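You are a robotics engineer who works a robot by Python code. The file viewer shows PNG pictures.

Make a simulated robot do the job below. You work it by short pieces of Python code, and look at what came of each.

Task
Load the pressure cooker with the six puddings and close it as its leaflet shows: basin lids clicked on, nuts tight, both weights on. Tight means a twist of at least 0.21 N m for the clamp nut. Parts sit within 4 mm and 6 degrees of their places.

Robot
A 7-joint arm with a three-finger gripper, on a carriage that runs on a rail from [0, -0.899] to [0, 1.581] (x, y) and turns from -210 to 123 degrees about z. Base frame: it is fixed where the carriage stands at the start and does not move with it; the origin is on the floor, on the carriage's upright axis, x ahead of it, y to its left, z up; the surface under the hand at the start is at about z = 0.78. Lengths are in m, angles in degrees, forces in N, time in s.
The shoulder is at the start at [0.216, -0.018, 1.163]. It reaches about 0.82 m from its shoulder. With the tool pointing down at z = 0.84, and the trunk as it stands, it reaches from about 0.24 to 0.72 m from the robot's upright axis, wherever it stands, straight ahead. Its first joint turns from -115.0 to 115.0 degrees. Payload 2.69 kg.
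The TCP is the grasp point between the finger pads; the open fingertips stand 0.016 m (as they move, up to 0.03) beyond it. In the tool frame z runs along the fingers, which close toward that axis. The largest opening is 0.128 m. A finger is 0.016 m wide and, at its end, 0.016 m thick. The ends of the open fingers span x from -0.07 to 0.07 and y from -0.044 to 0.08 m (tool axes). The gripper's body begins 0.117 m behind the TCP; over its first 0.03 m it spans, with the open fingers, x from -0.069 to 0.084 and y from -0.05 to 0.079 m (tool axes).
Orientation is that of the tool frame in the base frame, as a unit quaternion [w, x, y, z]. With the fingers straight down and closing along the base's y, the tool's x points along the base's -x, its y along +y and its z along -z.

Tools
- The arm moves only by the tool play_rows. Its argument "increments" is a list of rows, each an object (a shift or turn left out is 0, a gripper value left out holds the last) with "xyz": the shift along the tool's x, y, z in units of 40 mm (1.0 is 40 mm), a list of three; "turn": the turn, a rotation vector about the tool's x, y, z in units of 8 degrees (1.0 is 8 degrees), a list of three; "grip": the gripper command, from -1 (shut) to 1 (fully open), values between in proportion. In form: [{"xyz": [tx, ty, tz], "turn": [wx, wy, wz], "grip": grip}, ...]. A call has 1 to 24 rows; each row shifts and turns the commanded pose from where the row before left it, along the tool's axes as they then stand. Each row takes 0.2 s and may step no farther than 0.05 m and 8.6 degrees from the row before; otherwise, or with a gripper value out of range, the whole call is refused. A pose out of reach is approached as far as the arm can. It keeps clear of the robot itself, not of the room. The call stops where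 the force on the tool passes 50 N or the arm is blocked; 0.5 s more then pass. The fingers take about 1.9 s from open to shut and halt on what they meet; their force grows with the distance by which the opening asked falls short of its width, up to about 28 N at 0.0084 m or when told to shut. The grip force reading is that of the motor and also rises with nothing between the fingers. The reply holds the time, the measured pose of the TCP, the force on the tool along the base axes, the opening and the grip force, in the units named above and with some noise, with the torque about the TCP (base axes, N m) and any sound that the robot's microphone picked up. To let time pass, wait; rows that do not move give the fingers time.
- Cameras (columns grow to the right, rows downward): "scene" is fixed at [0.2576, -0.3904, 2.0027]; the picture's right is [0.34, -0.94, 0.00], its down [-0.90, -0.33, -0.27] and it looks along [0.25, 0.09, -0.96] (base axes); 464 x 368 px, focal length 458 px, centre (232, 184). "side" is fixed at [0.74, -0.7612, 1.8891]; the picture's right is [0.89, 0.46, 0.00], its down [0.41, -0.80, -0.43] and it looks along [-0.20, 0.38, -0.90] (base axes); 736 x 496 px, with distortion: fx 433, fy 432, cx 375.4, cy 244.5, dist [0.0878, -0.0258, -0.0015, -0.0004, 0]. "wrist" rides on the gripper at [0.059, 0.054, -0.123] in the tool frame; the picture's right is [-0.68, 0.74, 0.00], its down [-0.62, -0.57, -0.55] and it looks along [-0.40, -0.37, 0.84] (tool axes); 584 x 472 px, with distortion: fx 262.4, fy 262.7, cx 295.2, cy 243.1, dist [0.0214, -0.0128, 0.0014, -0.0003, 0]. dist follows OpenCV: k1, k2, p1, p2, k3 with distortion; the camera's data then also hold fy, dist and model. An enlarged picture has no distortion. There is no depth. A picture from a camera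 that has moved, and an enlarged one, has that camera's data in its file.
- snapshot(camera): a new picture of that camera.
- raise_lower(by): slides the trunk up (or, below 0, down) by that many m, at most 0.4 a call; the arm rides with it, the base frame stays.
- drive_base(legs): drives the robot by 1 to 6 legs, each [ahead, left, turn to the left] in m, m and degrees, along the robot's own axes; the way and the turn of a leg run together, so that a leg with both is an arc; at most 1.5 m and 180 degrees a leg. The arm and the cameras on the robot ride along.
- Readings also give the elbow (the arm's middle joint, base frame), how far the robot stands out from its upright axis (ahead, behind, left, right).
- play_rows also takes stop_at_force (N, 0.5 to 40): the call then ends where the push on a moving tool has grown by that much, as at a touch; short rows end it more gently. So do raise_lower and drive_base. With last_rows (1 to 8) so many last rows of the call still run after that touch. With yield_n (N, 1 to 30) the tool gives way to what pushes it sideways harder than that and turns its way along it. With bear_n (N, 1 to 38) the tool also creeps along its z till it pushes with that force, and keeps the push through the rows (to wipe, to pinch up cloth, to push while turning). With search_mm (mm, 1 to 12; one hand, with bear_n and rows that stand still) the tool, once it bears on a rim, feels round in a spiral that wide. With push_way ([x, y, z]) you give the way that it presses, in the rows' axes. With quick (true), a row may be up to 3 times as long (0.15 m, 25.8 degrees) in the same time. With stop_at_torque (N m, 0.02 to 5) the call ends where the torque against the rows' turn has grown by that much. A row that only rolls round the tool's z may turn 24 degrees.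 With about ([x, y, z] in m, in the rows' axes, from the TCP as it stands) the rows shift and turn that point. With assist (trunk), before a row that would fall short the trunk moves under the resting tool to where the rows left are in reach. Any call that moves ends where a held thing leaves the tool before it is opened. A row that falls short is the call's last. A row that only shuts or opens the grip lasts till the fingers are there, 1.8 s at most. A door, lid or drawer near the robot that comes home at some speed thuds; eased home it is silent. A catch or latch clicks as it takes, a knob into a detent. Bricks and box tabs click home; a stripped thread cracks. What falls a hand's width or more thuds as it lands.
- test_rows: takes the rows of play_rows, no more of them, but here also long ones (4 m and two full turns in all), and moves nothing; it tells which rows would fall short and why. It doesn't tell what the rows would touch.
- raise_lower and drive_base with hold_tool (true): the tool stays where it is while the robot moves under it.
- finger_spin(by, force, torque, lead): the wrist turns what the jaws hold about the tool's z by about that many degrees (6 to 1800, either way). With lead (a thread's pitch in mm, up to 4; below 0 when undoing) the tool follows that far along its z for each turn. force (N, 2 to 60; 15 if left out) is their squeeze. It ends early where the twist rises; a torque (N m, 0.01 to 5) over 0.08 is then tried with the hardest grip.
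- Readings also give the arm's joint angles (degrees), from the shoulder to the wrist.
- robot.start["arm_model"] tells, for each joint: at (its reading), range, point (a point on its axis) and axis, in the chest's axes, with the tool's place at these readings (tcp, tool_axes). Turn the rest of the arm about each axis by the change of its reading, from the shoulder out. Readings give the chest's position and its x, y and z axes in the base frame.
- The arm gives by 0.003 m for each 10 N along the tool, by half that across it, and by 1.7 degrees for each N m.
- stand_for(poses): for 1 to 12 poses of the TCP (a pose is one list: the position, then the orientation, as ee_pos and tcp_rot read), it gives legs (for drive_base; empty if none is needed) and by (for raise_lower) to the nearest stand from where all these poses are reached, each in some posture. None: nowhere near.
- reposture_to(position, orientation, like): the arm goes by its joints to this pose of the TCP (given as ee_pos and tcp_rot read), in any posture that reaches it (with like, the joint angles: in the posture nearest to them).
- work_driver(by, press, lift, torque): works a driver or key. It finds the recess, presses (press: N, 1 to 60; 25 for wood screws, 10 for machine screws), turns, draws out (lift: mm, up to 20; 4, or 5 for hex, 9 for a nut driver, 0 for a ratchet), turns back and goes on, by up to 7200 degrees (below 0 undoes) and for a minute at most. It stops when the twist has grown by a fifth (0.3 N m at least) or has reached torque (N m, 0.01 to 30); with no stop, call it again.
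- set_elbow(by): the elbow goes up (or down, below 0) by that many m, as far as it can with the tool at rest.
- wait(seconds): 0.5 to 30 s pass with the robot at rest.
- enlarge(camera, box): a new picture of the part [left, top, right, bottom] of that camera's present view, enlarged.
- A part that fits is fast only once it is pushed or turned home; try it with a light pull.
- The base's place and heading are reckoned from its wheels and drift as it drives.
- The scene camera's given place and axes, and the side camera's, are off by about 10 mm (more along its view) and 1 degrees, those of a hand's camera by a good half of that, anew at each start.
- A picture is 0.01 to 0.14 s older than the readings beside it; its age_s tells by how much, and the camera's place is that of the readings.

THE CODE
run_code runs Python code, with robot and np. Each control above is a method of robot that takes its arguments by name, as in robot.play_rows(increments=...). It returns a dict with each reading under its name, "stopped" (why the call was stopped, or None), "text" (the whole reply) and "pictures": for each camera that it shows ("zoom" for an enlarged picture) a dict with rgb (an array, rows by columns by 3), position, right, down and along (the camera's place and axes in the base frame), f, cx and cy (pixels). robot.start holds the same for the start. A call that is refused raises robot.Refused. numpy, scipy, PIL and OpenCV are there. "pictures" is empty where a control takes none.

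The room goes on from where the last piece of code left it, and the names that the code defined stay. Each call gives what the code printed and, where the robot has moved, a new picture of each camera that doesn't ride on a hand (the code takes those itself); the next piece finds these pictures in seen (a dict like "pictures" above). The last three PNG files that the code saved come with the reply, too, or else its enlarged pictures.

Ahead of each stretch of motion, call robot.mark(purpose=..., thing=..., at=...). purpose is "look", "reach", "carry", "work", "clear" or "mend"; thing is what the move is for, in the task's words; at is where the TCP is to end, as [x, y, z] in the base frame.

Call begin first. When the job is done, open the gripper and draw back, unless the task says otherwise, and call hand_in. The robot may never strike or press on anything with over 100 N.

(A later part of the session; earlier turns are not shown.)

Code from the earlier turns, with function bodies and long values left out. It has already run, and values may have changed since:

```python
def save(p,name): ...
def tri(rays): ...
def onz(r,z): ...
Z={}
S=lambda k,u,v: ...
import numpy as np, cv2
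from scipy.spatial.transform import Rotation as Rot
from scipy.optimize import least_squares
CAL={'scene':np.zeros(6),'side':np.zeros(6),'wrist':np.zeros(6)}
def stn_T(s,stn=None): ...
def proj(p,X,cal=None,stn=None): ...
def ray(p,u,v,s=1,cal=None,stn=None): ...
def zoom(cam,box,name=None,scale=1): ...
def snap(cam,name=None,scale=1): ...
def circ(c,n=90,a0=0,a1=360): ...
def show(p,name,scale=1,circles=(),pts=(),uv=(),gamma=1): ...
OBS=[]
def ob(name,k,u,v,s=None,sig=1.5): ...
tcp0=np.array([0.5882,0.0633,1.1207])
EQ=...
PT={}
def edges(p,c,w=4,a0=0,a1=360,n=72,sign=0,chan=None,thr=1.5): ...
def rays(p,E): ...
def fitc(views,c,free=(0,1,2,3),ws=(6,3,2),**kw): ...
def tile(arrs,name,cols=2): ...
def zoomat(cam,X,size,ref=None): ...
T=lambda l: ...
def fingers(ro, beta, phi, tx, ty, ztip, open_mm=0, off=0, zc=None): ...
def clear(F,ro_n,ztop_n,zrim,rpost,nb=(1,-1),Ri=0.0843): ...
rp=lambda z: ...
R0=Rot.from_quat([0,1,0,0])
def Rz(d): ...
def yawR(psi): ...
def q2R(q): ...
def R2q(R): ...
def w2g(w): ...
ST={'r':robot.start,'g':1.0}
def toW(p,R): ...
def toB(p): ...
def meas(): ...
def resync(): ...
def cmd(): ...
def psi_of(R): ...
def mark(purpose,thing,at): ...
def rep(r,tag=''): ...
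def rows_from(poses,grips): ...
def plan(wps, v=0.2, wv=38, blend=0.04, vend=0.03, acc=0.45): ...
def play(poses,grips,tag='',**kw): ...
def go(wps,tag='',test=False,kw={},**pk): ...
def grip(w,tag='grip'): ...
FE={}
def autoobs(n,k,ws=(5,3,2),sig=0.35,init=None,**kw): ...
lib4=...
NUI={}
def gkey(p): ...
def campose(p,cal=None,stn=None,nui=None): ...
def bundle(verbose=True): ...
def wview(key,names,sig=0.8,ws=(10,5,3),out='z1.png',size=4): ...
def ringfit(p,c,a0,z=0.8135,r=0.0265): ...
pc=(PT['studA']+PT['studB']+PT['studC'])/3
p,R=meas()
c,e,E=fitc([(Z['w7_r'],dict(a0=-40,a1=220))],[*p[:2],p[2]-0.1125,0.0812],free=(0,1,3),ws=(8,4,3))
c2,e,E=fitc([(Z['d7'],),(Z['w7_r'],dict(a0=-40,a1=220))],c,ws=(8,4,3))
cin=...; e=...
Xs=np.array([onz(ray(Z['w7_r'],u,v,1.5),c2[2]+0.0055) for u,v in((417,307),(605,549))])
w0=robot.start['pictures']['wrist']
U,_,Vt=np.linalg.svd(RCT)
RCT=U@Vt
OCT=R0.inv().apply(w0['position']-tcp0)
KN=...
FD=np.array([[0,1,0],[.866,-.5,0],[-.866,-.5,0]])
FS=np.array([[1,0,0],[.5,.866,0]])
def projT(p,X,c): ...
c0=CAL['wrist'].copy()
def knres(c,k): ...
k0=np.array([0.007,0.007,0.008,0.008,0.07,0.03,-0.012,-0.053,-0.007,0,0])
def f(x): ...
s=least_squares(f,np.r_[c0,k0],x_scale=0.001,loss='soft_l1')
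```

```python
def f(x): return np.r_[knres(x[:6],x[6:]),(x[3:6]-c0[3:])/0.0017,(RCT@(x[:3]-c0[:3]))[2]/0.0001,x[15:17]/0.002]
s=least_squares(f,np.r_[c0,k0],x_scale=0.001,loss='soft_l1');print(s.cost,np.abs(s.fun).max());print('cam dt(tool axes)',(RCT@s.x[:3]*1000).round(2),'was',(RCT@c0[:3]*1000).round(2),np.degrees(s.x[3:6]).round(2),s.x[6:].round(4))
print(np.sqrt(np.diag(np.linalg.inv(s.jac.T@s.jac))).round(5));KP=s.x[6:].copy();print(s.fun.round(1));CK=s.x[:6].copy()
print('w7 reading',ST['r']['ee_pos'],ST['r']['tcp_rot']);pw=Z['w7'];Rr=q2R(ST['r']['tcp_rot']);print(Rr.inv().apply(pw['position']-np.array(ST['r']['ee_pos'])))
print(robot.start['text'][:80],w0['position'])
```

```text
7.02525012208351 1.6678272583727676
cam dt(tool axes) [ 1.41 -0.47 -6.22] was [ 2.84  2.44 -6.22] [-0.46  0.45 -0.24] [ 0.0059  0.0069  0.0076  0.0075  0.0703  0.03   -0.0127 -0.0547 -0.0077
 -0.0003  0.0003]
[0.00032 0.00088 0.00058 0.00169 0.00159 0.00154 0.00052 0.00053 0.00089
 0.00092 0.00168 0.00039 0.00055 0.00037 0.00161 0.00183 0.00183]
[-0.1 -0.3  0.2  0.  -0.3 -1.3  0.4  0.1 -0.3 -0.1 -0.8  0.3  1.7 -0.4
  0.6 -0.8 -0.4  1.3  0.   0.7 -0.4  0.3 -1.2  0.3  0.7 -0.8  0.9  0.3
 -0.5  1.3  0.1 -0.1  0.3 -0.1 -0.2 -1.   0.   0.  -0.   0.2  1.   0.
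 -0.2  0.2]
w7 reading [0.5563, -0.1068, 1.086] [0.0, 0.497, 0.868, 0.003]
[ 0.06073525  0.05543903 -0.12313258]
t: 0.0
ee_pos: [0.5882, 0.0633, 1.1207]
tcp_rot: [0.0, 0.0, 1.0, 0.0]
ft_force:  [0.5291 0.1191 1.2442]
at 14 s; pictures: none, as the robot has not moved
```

```python
for k,ee,q in (('w0',[0.5882,0.0633,1.1207],[0,0,1,0]),('w1',[0.5886,-0.391,1.1211],[-0.001,-0.003,1,0]),('w3',[0.7117,-0.3936,0.9209],[0.001,0.259,0.966,0]),('w7',[0.5563,-0.1068,1.086],[0,0.497,0.868,0.003])):
    p=Z[k];Rc=np.array([p['right'],p['down'],p['along']]).T;Rt=Rot.from_matrix(Rc@RCT.T)
    print(k,(q2R(q).inv().apply(p['position']-np.array(ee))*1000).round(1),(Rt.inv().apply(p['position']-np.array(ee))*1000).round(1),np.degrees((q2R(q).inv()*Rt).as_rotvec()).round(2))
print('cmd',ST['cmd'][0].round(4),'cam-derived',(Z['w7']['position']-Rt.apply([0.059,0.054,-0.123])).round(4))
for k in('w2','w3','w4','w6'):
    p=Z[k];Rc=np.array([p['right'],p['down'],p['along']]).T;Rt=Rot.from_matrix(Rc@RCT.T);print(k,(p['position']-Rt.apply([0.059,0.054,-0.123])).round(4))
print(snap('wrist')['position'],Z['w7']['position'],Z['w5_p']['position'],Z['w4']['position'])
```

```text
w0 [  59.1   55.8 -123.5] [  59.1   55.8 -123.5] [ 0. -0. -0.]
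w1 [  59.9   54.6 -123.1] [  59.7   54.7 -123.1] [-0.07 -0.13  0.01]
w3 [  59.2   55.5 -124.8] [  59.4   55.6 -124.6] [-0.01  0.13 -0.05]
w7 [  60.7   55.4 -123.1] [  60.7   55.4 -123.2] [ 0.04  0.01 -0.03]
cmd [ 0.5572 -0.1065  1.085 ] cam-derived [ 0.5566 -0.1046  1.0862]
w2 [ 0.7111 -0.3906  0.9884]
w3 [ 0.7121 -0.3921  0.9225]
w4 [ 0.6876 -0.4373  0.9223]
w6 [ 0.6882 -0.44    0.9462]
[ 0.573  -0.027   1.2096] [ 0.573  -0.027   1.2096] [ 0.6644 -0.363   1.0457] [ 0.6634 -0.3614  1.0455]
at 14 s; pictures: none, as the robot has not moved
```

```python
lib4=lib4.replace("for s in stns: r.append","r.append(((RCT@cal['wrist'][:3])[:2]-[0.0015,0.0013])/0.0005)\n        for s in stns: r.append");_N=dict(NUI);exec(lib4);NUI.update(_N)
bundle()
lib5=r'''
OCN=np.array([0.059,0.054,-0.123])
def hand(p=None):
    p=p or snap('wrist');Rc=np.array([p['right'],p['down'],p['along']]).T;Rt=Rot.from_matrix(Rc@RCT.T)
    return toW(np.array(p['position'])-Rt.apply(OCN),Rt)
def tipz(w): return 0.030-(0.0703-np.sqrt(0.0703**2-(w/2+0.008-0.030)**2))
def potinfo():
    pc=(PT['studA']+PT['studB']+PT['studC'])/3
    return pc,np.mean([np.degrees(np.arctan2(*(PT[s]-pc)[1::-1]))-a for s,a in(('studA',120),('studB',0),('studC',-120))])
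def touch(dz,f,tag='touch',step=0.002,**kw):
    p,R=cmd();n=max(2,int(np.ceil(abs(dz)/step)));return play([(p+np.array([0,0,dz*(i+1)/n]),R) for i in range(n)],[None]*n,tag,stop_at_force=f,**kw)
'''
open('lib5.py','w').write(lib5);exec(lib5)
pc,pa=potinfo();h,Rh=hand();print(pc,pa,h)
c,e,E=fitc([(Z['w7_r'],dict(a0=-40,a1=220))],[*h[:2],0.970,0.0824],free=(0,1,2),ws=(8,4,3));print('wrist',c.round(4),e)
FE['rk1']['r']=FE['rk2']['r']=0.0824
for b in '123456': FE['b'+b]['r']=0.0246;FE['l'+b]['r']=0.0302
p,R=cmd();d=pc[:2]-c[:2];print(d)
R=Rz(-0.5)*R
go([dict(p=p+[*d,-0.015],R=R,b=0.005),dict(p=p+[*d,0.808-c[2]])],v=0.11)
print(hand()[0])
r=touch(-0.02,2.5)
print(hand()[0])
Z['w8']=snap('wrist');show(Z['w8'],'z1.png',1.5,gamma=0.7)
```

```text
cost 24.1 305
scene [  7.3   3.1 -27.7] [ 0.09 -1.03 -0.62] sd [2.5 2.5 2.7] [0.11 0.1  0.15]
side [ 8.7 -1.6 -8.8] [ 0.22 -0.46 -0.08] sd [2.9 2.5 2.7] [0.11 0.12 0.15]
wrist [-0.1  1.4 -6.9] [-0.43  0.46 -0.43] sd [0.6 1.2 1.6] [0.08 0.08 0.11]
stn 1 [ 0.3 -0.4] -0.15
 nui [-0.  -0.   0.1] [-0.01 -0.02 -0.02]
 nui [-0.1 -0.  -0.1] [-0.    0.01  0.03]
 nui [ 0.2 -0.  -0. ] [-0.02 -0.    0.01]
 nui [-0.   0.1  0.1] [-0.01 -0.    0.01]
[ 0.55496664 -0.10415043  0.96672877] -31.644659112141238 [ 0.55786172 -0.10644178  1.08617997]
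wrist [ 0.5578 -0.1065  0.97    0.0824] 0.17846344163151284
[-0.00285328  0.00231649]
 t=16.2 p=[ 0.5543 -0.1063  0.9244] psi=-60.3 z=[-0.002  0.001 -1.   ] F=[-0.1, -0.2, -2.5] T=[-0.02, 0.01, 0.02] w=0.0119 gf=8.5 J=[-20 -21  54  74 -16  60  85]  joints allow a turn about the tool's z of: [90.0, -260.0]
   off [-1.3 -0.3  1.4]
[ 0.55621606 -0.10503734  0.9244867 ]
touch t=17.9 p=[ 0.5541 -0.1053  0.9158] psi=-60.3 z=[-0.001  0.003 -1.   ] F=[0.9, -0.4, -2.1] T=[0.03, 0.0, 0.01] w=0.0119 gf=8.4 J=[-20 -20  55  74 -16  59  85] STOP:stopped in row 6: the force on the tool changed by as much as was asked; the commanded pose now lies on the row's line, as far along as the tool got joints allow a turn about the tool's z of: [90.0, -260.0] | stopped in row 6: the force on the tool changed by as much as was asked; the commanded pose now lies on the row's line, as far along as the tool got
[ 0.55704439 -0.10386751  0.91549913]
at 18 s; pictures: scene, side, z1.png
```

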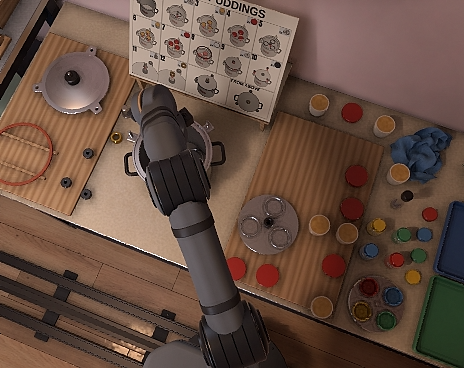

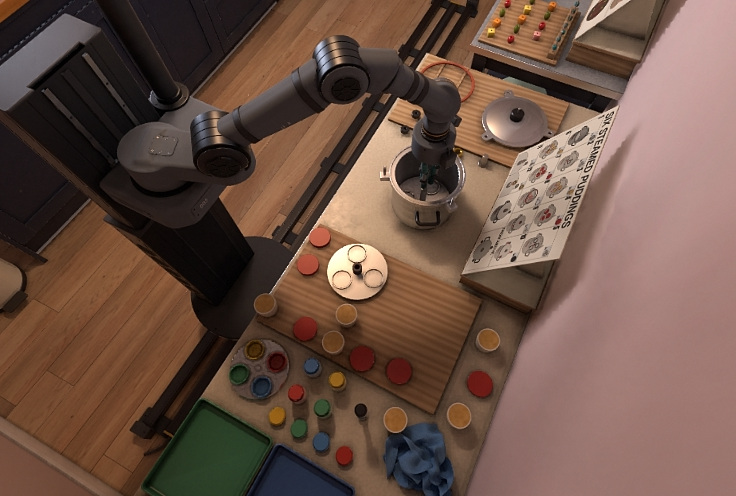

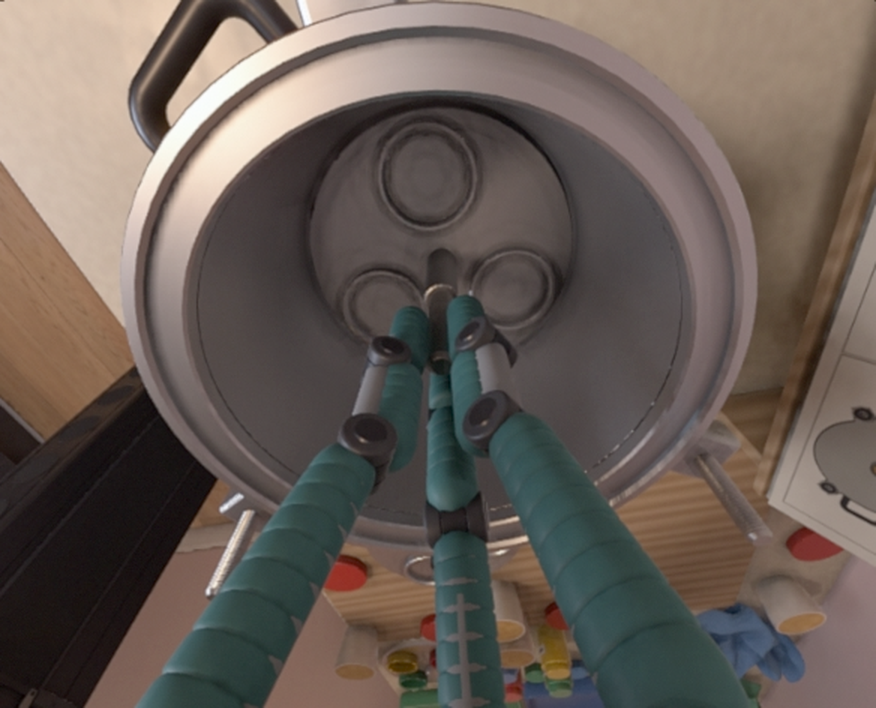

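```python
h,Rh=hand(Z['w8']);Z['w8_r']=zoom('wrist',[180,50,400,240]);Z['w8_o']=zoom('wrist',[60,0,520,380])
c,e,E=fitc([(Z['w8_r'],dict(a0=-40,a1=220))],[*h[:2],h[2]-0.1162,0.0824],free=(0,1),ws=(5,3,2),thr=0.5);print('rack',c.round(4),e)
ci,e,E=fitc([(Z['w8_o'],dict(a0=-20,a1=200))],[*pc[:2],0.9295,0.0858],free=(0,1,3),ws=(6,3,2),sign=1);print('rim in',ci.round(4),e,pc)
co,e,E=fitc([(Z['w8_o'],dict(a0=-20,a1=200)),(Z['w7_r'],dict(a0=0,a1=180))],[*pc[:2],0.935,0.101],ws=(8,4,2));print('rim out',co.round(4),e,pc)
show(Z['w8_o'],'z1.png',2,[c,ci,co],gamma=0.7)
```

```text
rack [ 0.5566 -0.1027  0.7993  0.0824] 0.19530823947606218
rim in [ 0.5562 -0.1049  0.9295  0.086 ] 0.1448825713316476 [ 0.55496664 -0.10415043  0.96672877]
rim out [ 0.5572 -0.1028  0.9388  0.098 ] 0.15316691824590611 [ 0.55496664 -0.10415043  0.96672877]
at 18 s; pictures: z1.png
```

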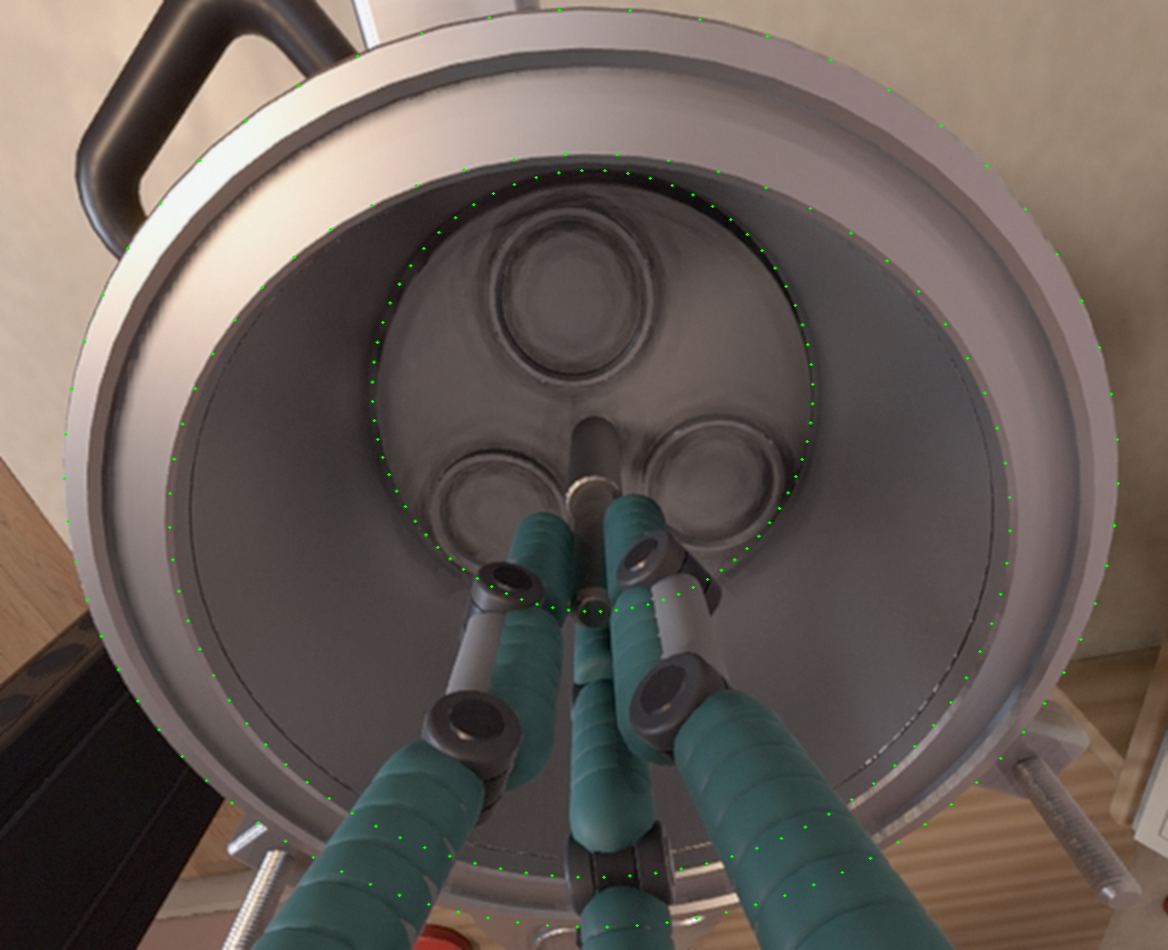

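```python
lib6=r'''
BD=[90,-150,-30]
def u2(a): return np.array([np.cos(np.radians(a)),np.sin(np.radians(a)),0])
def pinch(ro,beta):
    h0=ro+0.008;r=h0*np.cos(np.radians(beta))*2/np.sqrt(3);return 2*(r-0.008),r/2-h0*np.sin(np.radians(beta))
def wrap(a): return (a+180)%360-180
def retire(*names):
    for n in names:
        m=n+'_old'
        while m in PT: m+='_'
        OBS[:]=[(m,)+o[1:] if o[0]==n else o for o in OBS];PT[m]=PT[n].copy()
        for gq in EQ:
            if n in gq: gq[gq.index(n)]=m
def see(n,X=None,free=(0,1),size=3.6,ws=(14,5,3),r=None,name=None,W=None,**kw):
    X=PT[n] if X is None else X;r=r or FE[n]['r'];W=W or snap('wrist');p=zoomat('wrist',X[:3],r*size,W)
    c,e,E=fitc([(p,)],[*X[:3],r],free=(0,1),ws=ws[:1],**{**FE[n]['kw'],**kw})
    c,e,E=fitc([(p,)],c,free=free,ws=ws[1:],**{**FE[n]['kw'],**kw})
    print(' see',n,c.round(4),'d',((c[:3]-X[:3])*1000).round(1),'e',round(e,2),len(E[0]));ST['last']=p
    ST['img']=show(p,name,1.5 if name else 1,[c],gamma=0.75);return c
'''
open('lib6.py','w').write(lib6);exec(lib6)
p,R=cmd()
mark('clear','lower rack',p+[0,0,0.10])
play([(p+[0,0,-0.001],R)],[None]);grip(0.03)
wb,db=pinch(0.0273,-12);print(wb,db)
th=wrap(pa+180);psi=wrap(th-BD[1]);b=PT['b4']
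g=np.array([*b[:2],b[2]-0.020+tipz(wb)])+db*u2(th);print(th,psi,g)
go([dict(p=p+[0,0,0.075])],v=0.16,vend=0.12)
mark('reach','pudding basin',g)
go([dict(p=p+[0,0,0.125],b=0.04),dict(p=[g[0]+0.01,g[1]+0.17,1.02],R=yawR(psi),w=0.078,b=0.08),dict(p=g+[0,0,0.075],b=0.03),dict(p=g+[0,0,0.04])],v=0.22)
c=see('b4',free=(0,1,2),name='z1.png');print(hand()[0],g)
Z['d9']=zoom('side',[370,130,490,235],'z2.png',1.5)
```

```text
t=18.2 p=[ 0.5543 -0.1054  0.9157] psi=-60.3 z=[-0.001  0.005 -1.   ] F=[-1.1, 1.6, 0.2] T=[-0.01, 0.01, -0.04] w=0.0119 gf=8.7 J=[-20 -21  55  74 -16  59  85]  joints allow a turn about the tool's z of: [90.0, -260.0]
   off [ 0.2 -0.1  0.9]
grip t=19.0 p=[ 0.5552 -0.1055  0.9144] psi=-60.3 z=[-0.001  0.005 -1.   ] F=[0.6, -0.3, -0.4] T=[-0.01, -0.01, 0.01] w=0.0295 gf=0.1 J=[-20 -20  55  74 -16  59  85]  mean force: [0.06, 0.34, 0.2] | joints allow a turn about the tool's z of: [90.0, -260.0]
0.06374040981942793 0.027274385140723886
148.3553408878588 -61.6446591121412 [ 0.50992339 -0.50602244  0.84766059]
 t=20.1 p=[ 0.5553 -0.1063  0.9919] psi=-60.2 z=[ 0.     0.004 -1.   ] F=[-0.5, 0.0, 0.3] T=[0.02, -0.01, 0.03] w=0.0295 gf=0.1 J=[-21 -19  47  71 -20  72  80]  joints allow a turn about the tool's z of: [100.0, -250.0]
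   off [ 1.2 -1.   1.1]
 t=23.2 p=[ 0.5086 -0.5077  0.8875] psi=-61.7 z=[ 0.001 -0.003 -1.   ] F=[0.3, 0.0, -0.5] T=[-0.05, -0.01, 0.01] w=0.0779 gf=0.1 J=[ 17 -16  38 127  -5  17  57]  joints allow a turn about the tool's z of: [130.0, -230.0]
   off [-1.3 -1.7 -0.2]
 see b4 [ 0.5325 -0.5172  0.8381  0.0246] d [-0.6  3.2 -0.2] e 0.02 59
[ 0.51130606 -0.50343276  0.88745218] [ 0.50992339 -0.50602244  0.84766059]
at 23 s; pictures: scene, side, z1.png, z2.png
```

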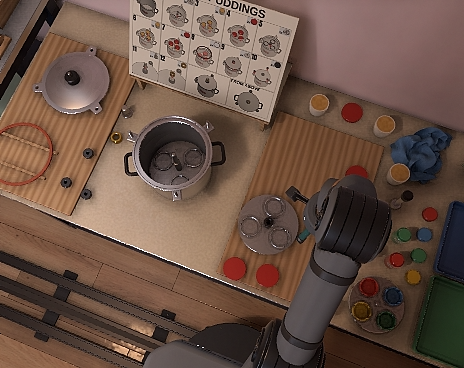

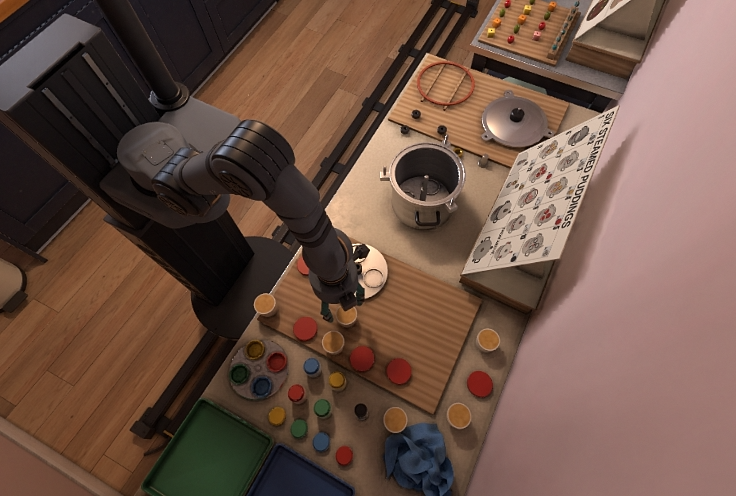

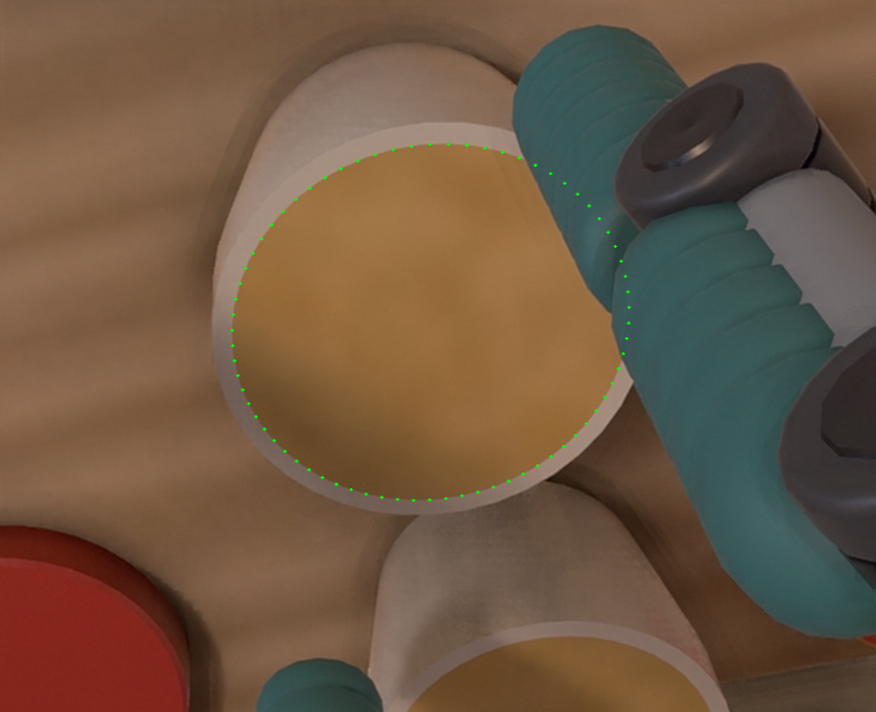

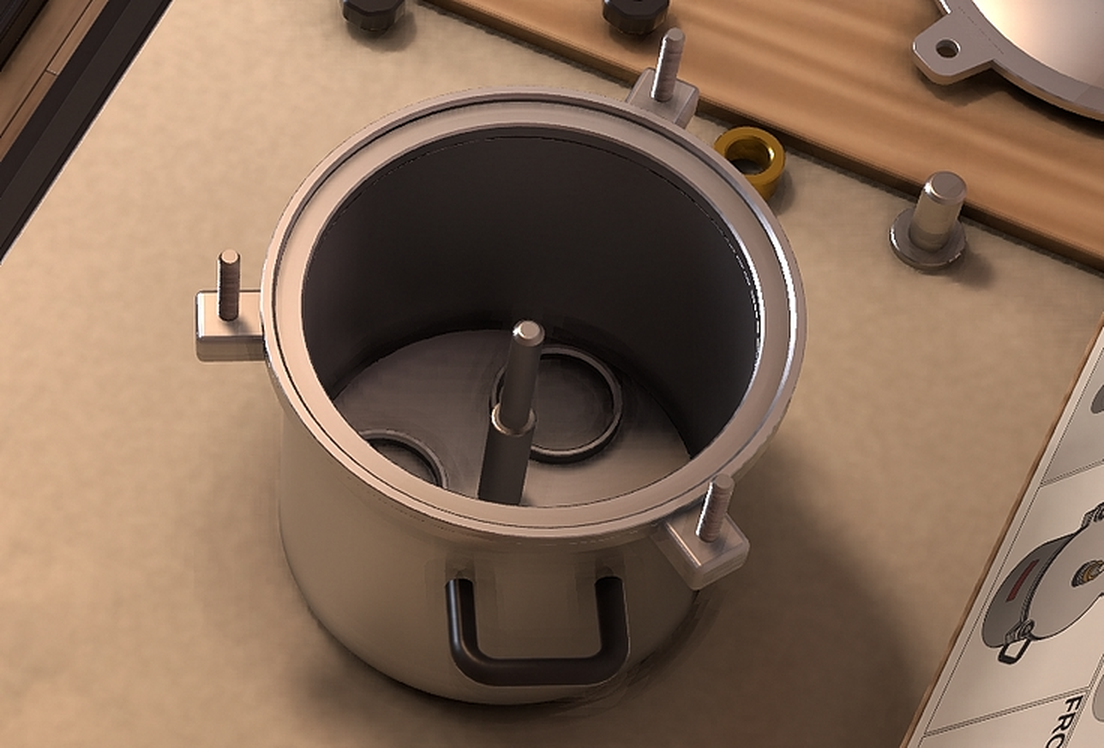

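```python
cw=CK.copy();cw[:3]=RCT.T@(OCT+RCT@CK[:3]-OCN);print(CAL['wrist'],cw);CAL['wrist']=cw
W=snap('wrist');h,Rh=hand(W);c=see('b4',free=(0,1,2),W=W);p=ST['last']
print('hand',h.round(4),'basin in tool',Rh.inv().apply(c[:3]-h).round(4))
ro,e,_=fitc([(p,dict(a0=100,a1=260))],[*c[:3],0.0273],free=(3,),ws=(4,2));print('rim',ro.round(4))
bo,e,_=fitc([(p,dict(a0=70,a1=150))],[*c[:2],c[2]-0.046,0.022],free=(2,),ws=(10,5,3),sign=-1);print('bottom r=.022',bo.round(4),e)
def tipc(w,dz=0,r=0.008): return [[*(h+Rh.apply(FD[f]*(w/2+0.008)+[0,0,tipz(w)-dz])),r] for f in range(3)]
q=zoom('wrist',[170,130,450,360])
show(q,'z1.png',2,circles=tipc(0.0779,0.003)+tipc(0.0779,0,0.004),gamma=0.7)
V=[(Z['w2_b4'],),(Z['w1_b6'],),(Z['w2_b1'],)]
A=[]
for k,n in(('w2_b4','b4'),('w1_b6','b6'),('w2_b1','b1')):
    cc,e,_=fitc([(Z[k],)],[*PT[n],0.0246],free=(0,1,2),ws=(14,5,3),**FE['b1']['kw'])
    A.append(show(Z[k],None,1.1,[[*cc[:2],cc[2]-0.046,0.022],[*cc[:2],cc[2]-0.012,0.0273]],gamma=0.7))
cc,e,_=fitc([(Z['w7_r'],dict(a0=-40,a1=220))],[0.5578,-0.1065,0.970,0.0824],free=(0,1,2),ws=(8,4,3));X=onz(ray(Z['w7_r'],417,307,1.5),cc[2]+0.005)
A.append(show(Z['w7_r'],None,1.1,[[*X,0.0235],[*X,0.027]],gamma=0.7))
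tile(A,'z2.png')
```

```text
[-8.97627568e-05  1.37377991e-03 -6.86541455e-03 -7.42695827e-03
  8.06029532e-03 -7.43235550e-03] [-4.59341096e-05  2.00641062e-03 -6.72028322e-03 -7.96810489e-03
  7.80922612e-03 -4.12130677e-03]
 see b4 [ 0.5324 -0.5179  0.8385  0.0246] d [-0.7  2.4  0.2] e 0.02 59
hand [ 0.5113 -0.5034  0.8875] basin in tool [-0.0227  0.0118  0.0489]
rim [ 0.5324 -0.5179  0.8385  0.0271]
bottom r=.022 [ 0.5324 -0.5179  0.7921  0.022 ] 0.06266846849140029
at 23 s; pictures: z1.png, z2.png
```

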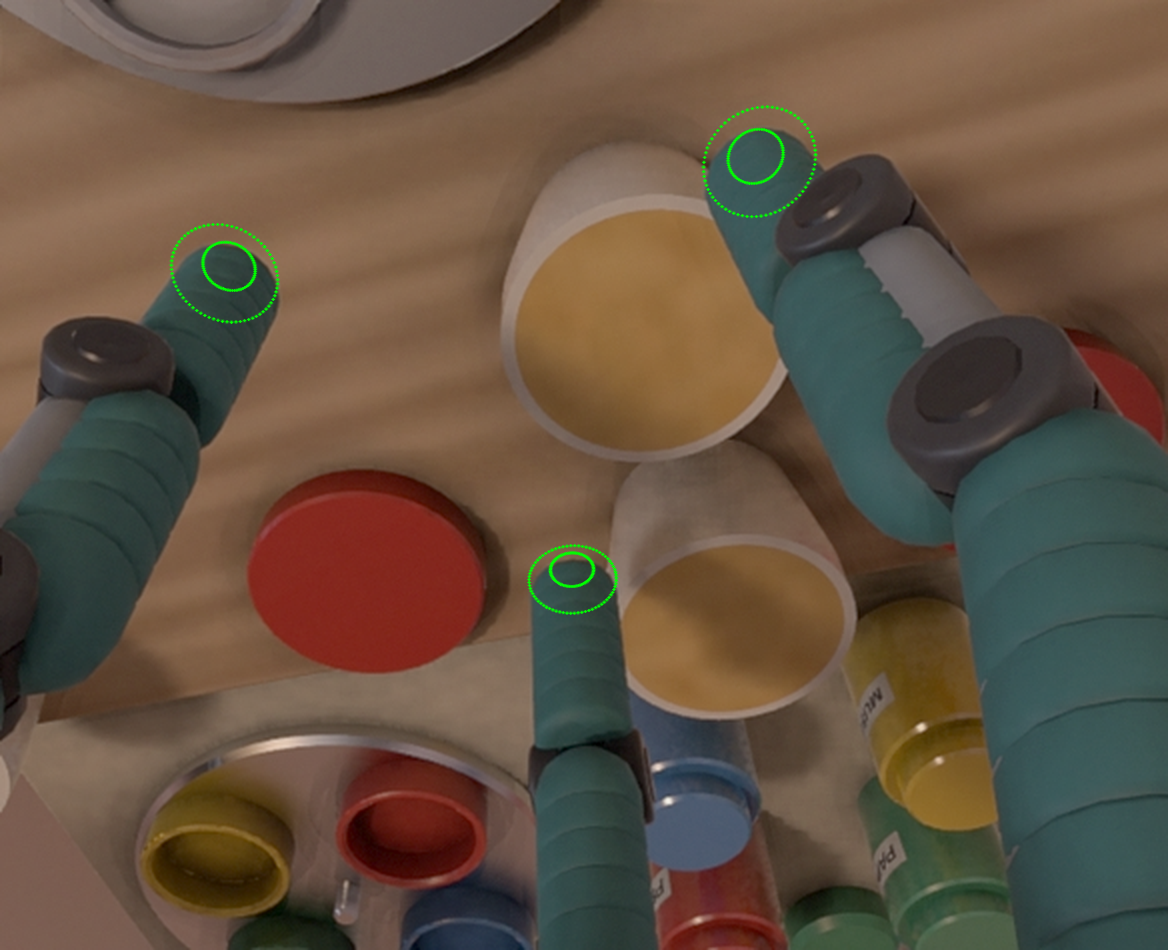

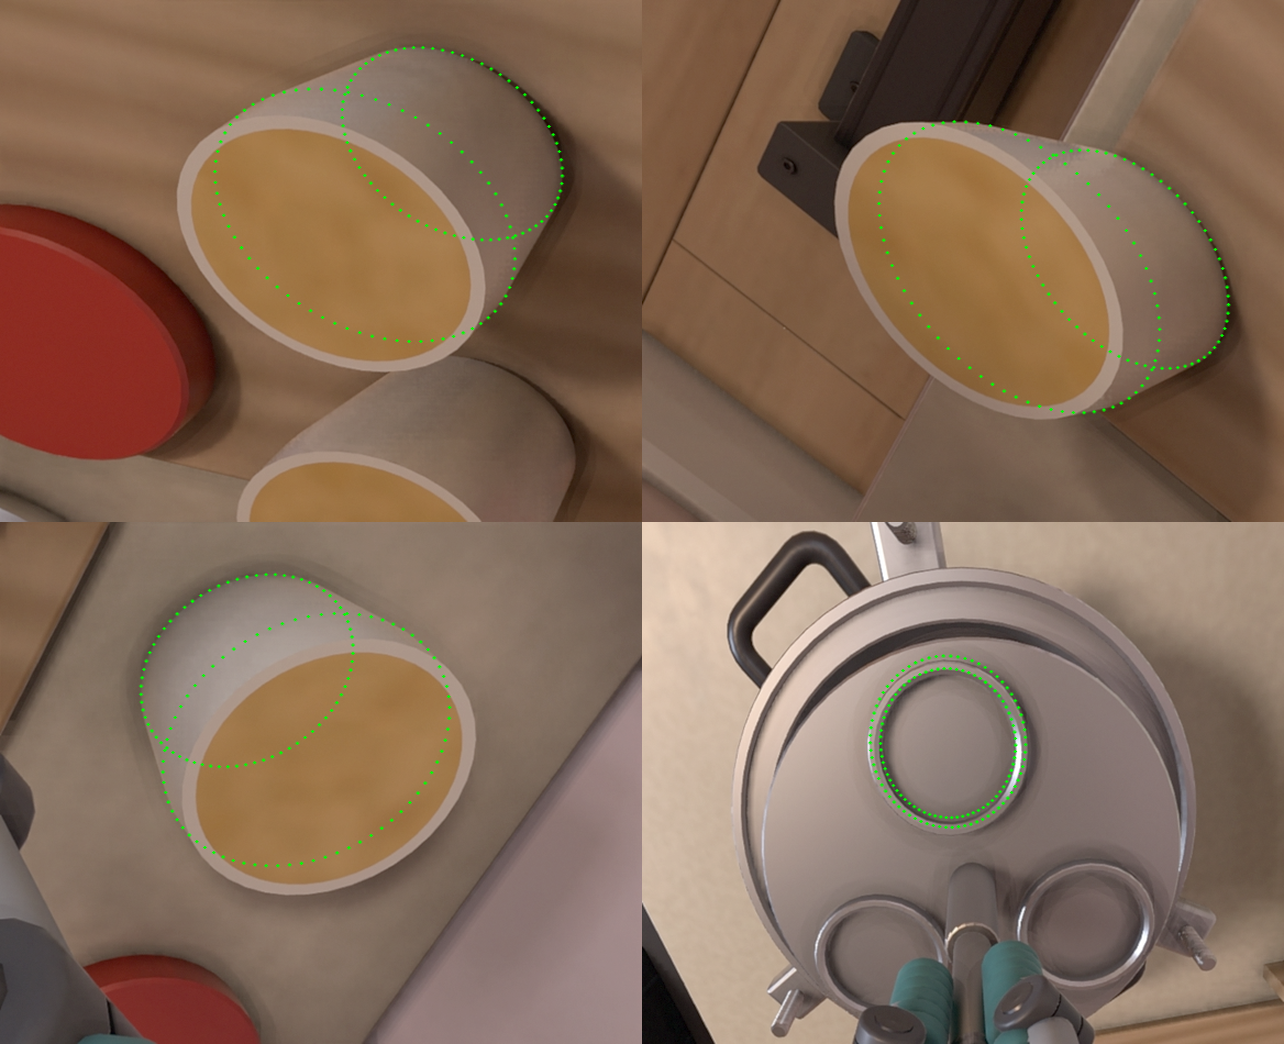

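```python
RB=0.0271;RL=0.030
wb,db=pinch(RB,-12)
def intool(X,W=None):
    h,Rh=hand(W);return Rh.inv().apply(np.array(X[:3])-h)
def delta(X,t,W=None):
    h,Rh=hand(W);return np.array(X[:3])-(h+Rh.apply(t))
tb=-db*FD[1]+[0,0,tipz(wb)-0.020]
d=delta(c,tb,W);print(wb,tb,d)
p,R=cmd()
go([dict(p=p+d*[1,1,0.4],b=0.005),dict(p=p+d,w=0.072)],v=0.09)
c=see('b4',X=c,free=(0,1,2),name='z1.png');print('in tool',intool(c).round(4),tb.round(4))
```

```text
0.06328862279495524 [-0.0234858   0.01355993  0.00933532] [-0.00194053 -0.00021084 -0.0396035 ]
 t=24.1 p=[ 0.5099 -0.5084  0.847 ] psi=-61.7 z=[-0.    -0.004 -1.   ] F=[0.2, -1.1, -0.8] T=[0.0, 0.01, -0.02] w=0.0716 gf=0.1 J=[ 16 -16  46 126  -3   9  60]  joints allow a turn about the tool's z of: [120.0, -240.0]
   off [ 1.9 -2.2 -1.1]
 see b4 [ 0.5327 -0.521   0.8409  0.0246] d [ 0.3 -3.1  2.4] e 0.01 51
in tool [-0.0232  0.0132  0.0088] [-0.0235  0.0136  0.0093]
at 24 s; pictures: scene, side, z1.png
```

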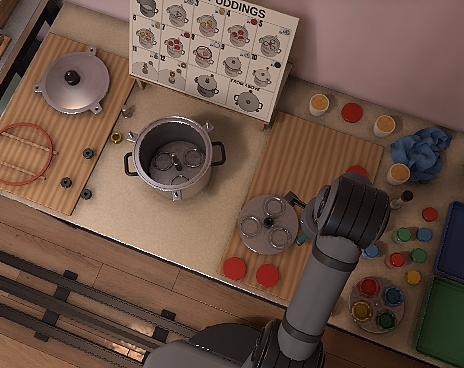

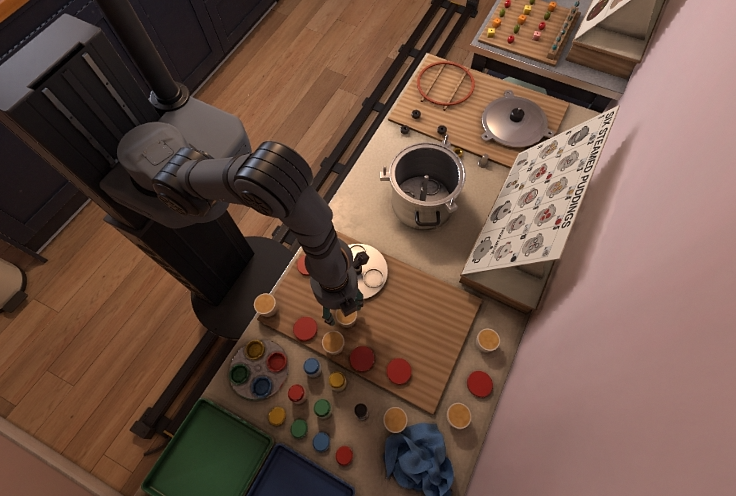

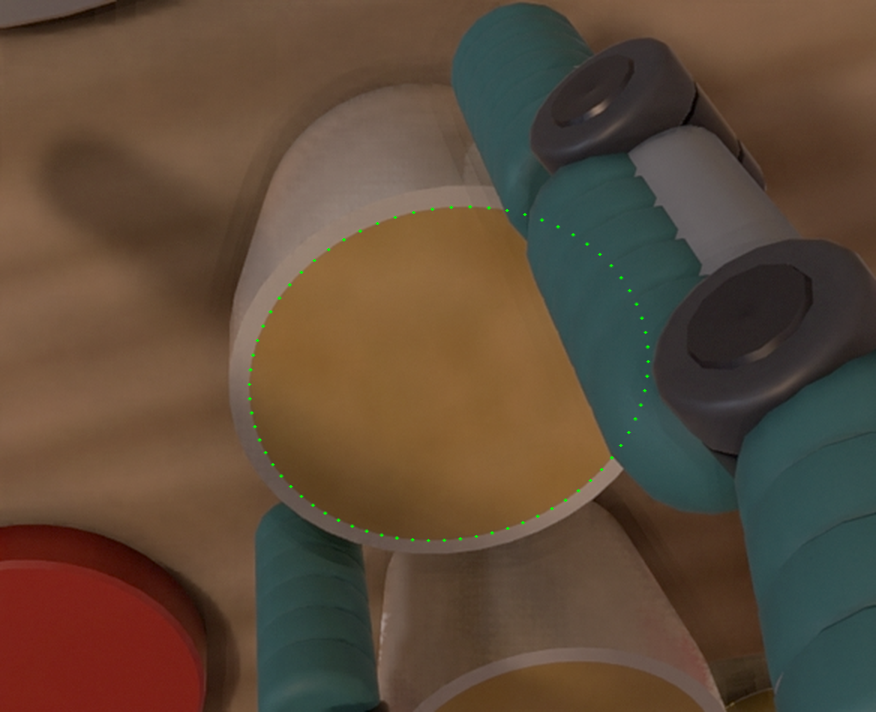

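```python
grip(0.0608)
c=see('b4',X=c,free=(0,1,2));print('in tool',intool(c).round(4),tb.round(4))
q=zoom('wrist',[130,120,470,400]);h,Rh=hand();w=ST['r']['grip_width']
def kn(w):
    a1,a2,s1,s2,L,r0,z1,z2=KP[:8];rc=w/2+0.008;dz=L-np.sqrt(L*L-(rc-r0)**2)
    return [h+Rh.apply(FD[f]*(rc+a)+FS[f]*s_+[0,0,z-dz]) for f in(0,1) for a,s_,z in((a1,s1,z1),(a2,s2,z2))]
show(q,'z1.png',2,circles=tipc(w,0,0.004)+[c],pts=kn(w),gamma=0.7)
```

```text
grip t=24.8 p=[ 0.5096 -0.5084  0.8472] psi=-61.7 z=[ 0.001 -0.003 -1.   ] F=[-0.4, 0.3, 0.6] T=[0.0, 0.02, -0.03] w=0.0626 gf=5.3 J=[ 17 -16  46 126  -3   9  60]  mean force: [0.23, 0.3, 0.22] | joints allow a turn about the tool's z of: [120.0, -240.0]
 see b4 [ 0.5304 -0.5233  0.8409  0.0246] d [-2.3 -2.3 -0. ] e 0.01 47
in tool [-0.0242  0.0105  0.009 ] [-0.0235  0.0136  0.0093]
at 25 s; pictures: scene, side, z1.png
```

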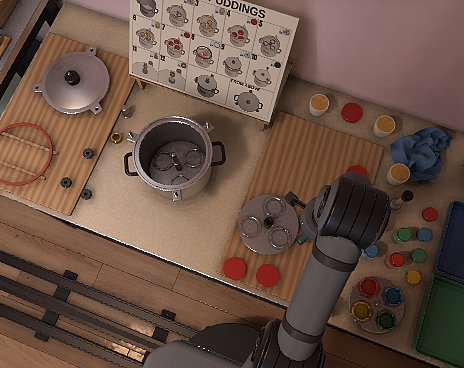

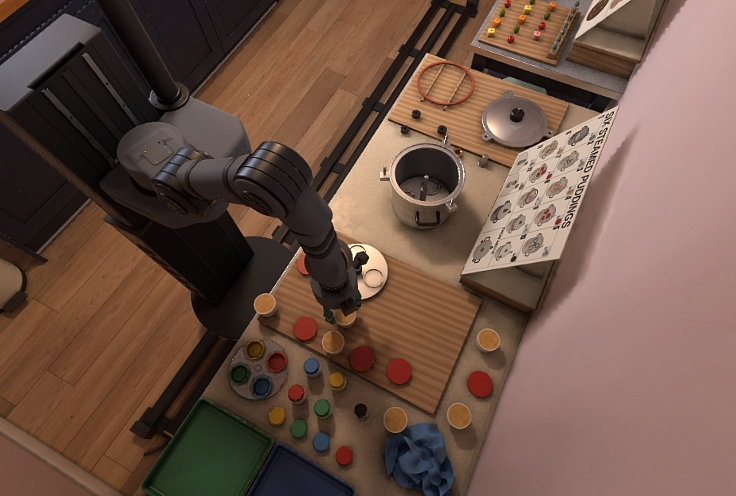

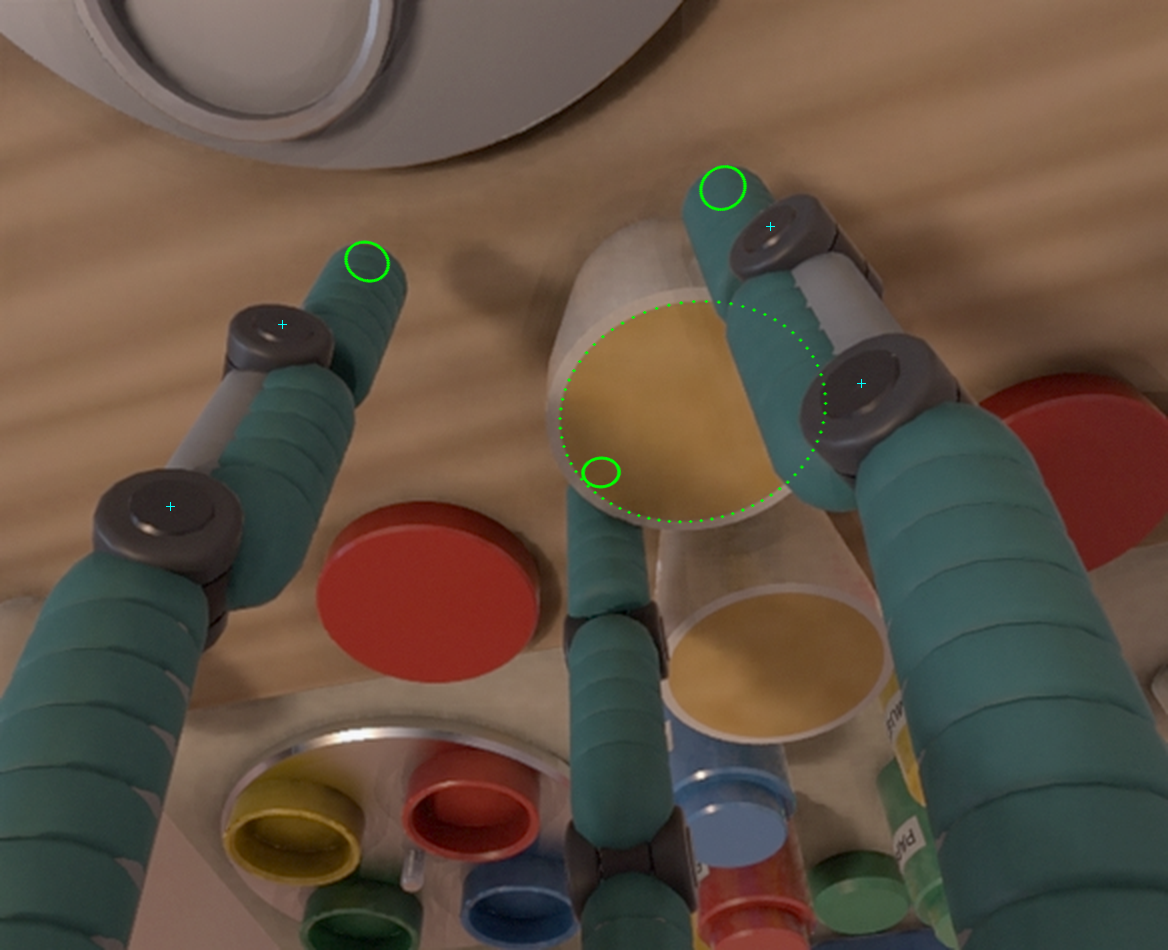

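```python
Z['q10']=q
cal=[('w2_p',2,0.0402,615,868),('w4_p',1.5,0.0361,452,455),('w5_p',1.5,0.0124,420,400)]
a_=zoom('wrist',[250,250,360,400]);show(a_,'z1.png',1.5,gamma=0.7)
def f2pt(w,a,z):
    rc=w/2+0.008;return FD[2]*(rc+a)+[0,0,z-(0.0703-np.sqrt(0.0703**2-(rc-0.03)**2))]
s=least_squares(lambda x:np.r_[np.concatenate([projT(Z[k],f2pt(w,*x),CK)[0]-(np.array([u,v])+.5)/sc+.5 for k,sc,w,u,v in cal]),(x[0]+0.003)/0.002],[0,-0.012],x_scale=0.001);print(s.x,s.fun.round(1))
for w in(0.0626,0.066,0.070): print(w,(projT(q,f2pt(w,*s.x),CK)[0]+.5)*2-.5)
b_=zoomat('side',c[:3],0.12);show(b_,'z2.png',1.5,gamma=0.7)
```

```text
[-0.00220133 -0.01546985] [-5.6 -0.  -3.  -0.4  7.5  0.7  0.4]
0.0626 [606.80846081 616.27960598]
0.066 [608.62799604 623.86192774]
0.07 [610.76101599 632.92444301]
at 25 s; pictures: z1.png, z2.png
```

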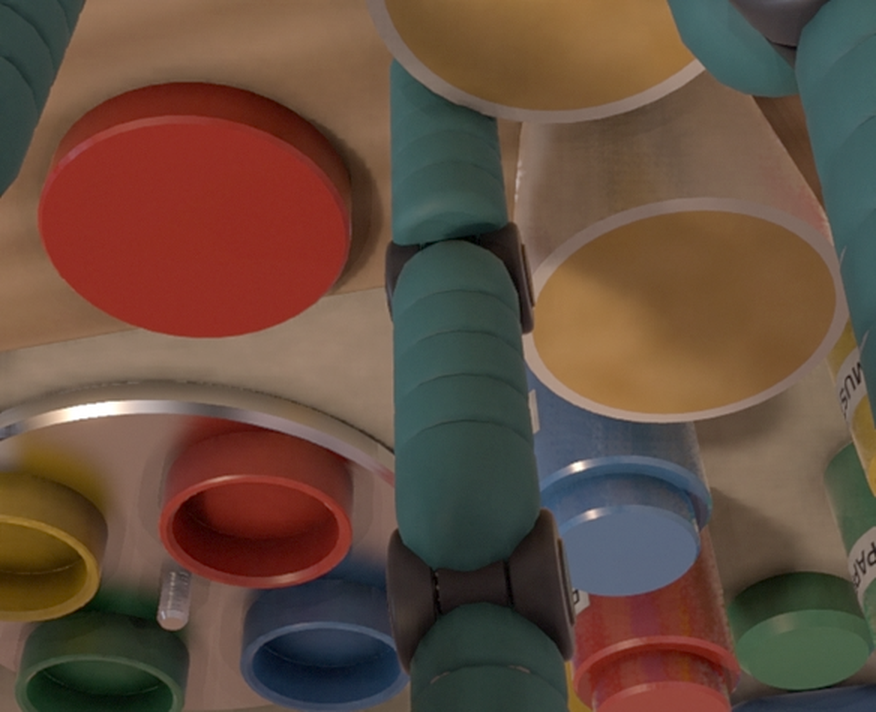

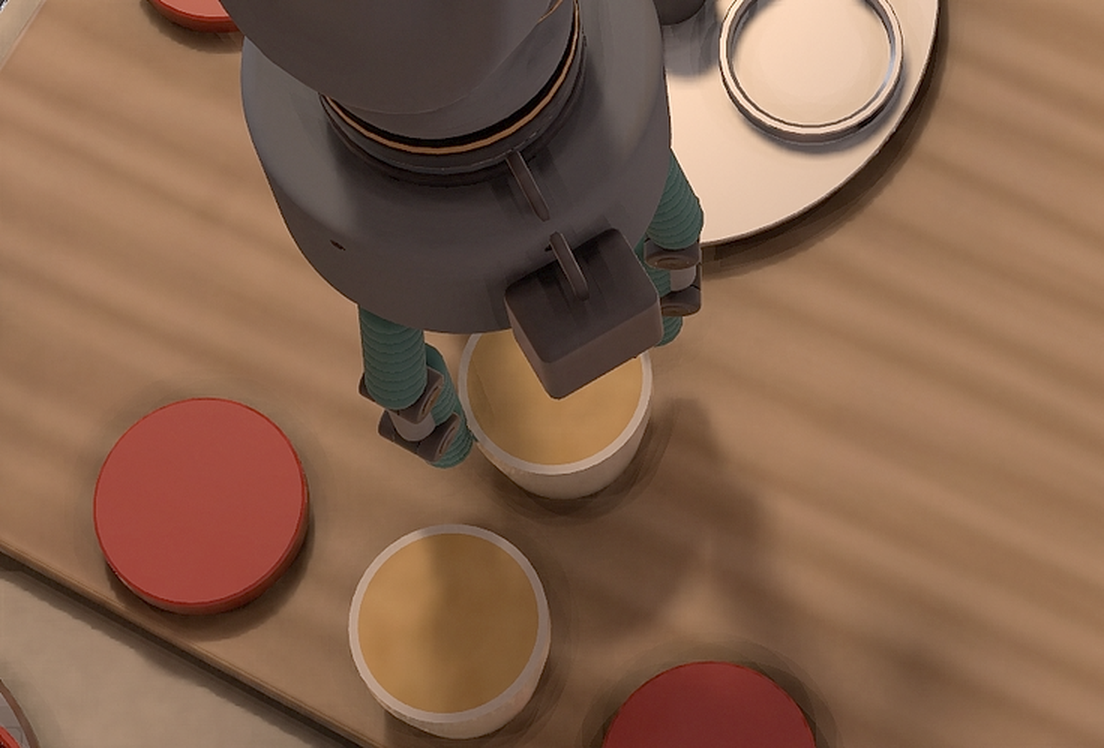

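```python
Z['d10']=b_;Z['s10']=zoomat('scene',c[:3]+[0,0.02,0.03],0.16)
cs,e,_=fitc([(Z['d10'],dict(a0=150,a1=370))],[*c[:2],PT['b4'][2],0.0246],free=(0,1),ws=(14,5,3),**FE['b1']['kw']);print(cs.round(4),e)
h,Rh=hand();t=intool(c);h=cs[:3]-Rh.apply(t);print('hand by side',h.round(4),'cmd',cmd()[0].round(4))
def kn2(w):
    a1,a2,s1,s2,L,r0,z1,z2=KP[:8];rc=w/2+0.008;dz=L-np.sqrt(L*L-(rc-r0)**2)
    return [h+Rh.apply(FD[f]*(rc+a)+np.cross(FD[f],[0,0,sg])*s_+[0,0,z-dz]) for f in(0,1,2) for sg in(1,-1) for a,s_,z in((a1,s1,z1),(a2,s2,z2))]
show(Z['d10'],'z1.png',1.6,circles=tipc(w,0,0.004)+[cs],pts=kn2(w),gamma=0.7)
show(Z['s10'],'z2.png',2,circles=tipc(w,0,0.004)+[cs],pts=kn2(w),gamma=0.7)
```

```text
[ 0.5309 -0.523   0.8384  0.0246] 0.018585416991855758
hand by side [ 0.5102 -0.5066  0.8473] cmd [ 0.508  -0.5062  0.8481]
at 25 s; pictures: z1.png, z2.png
```

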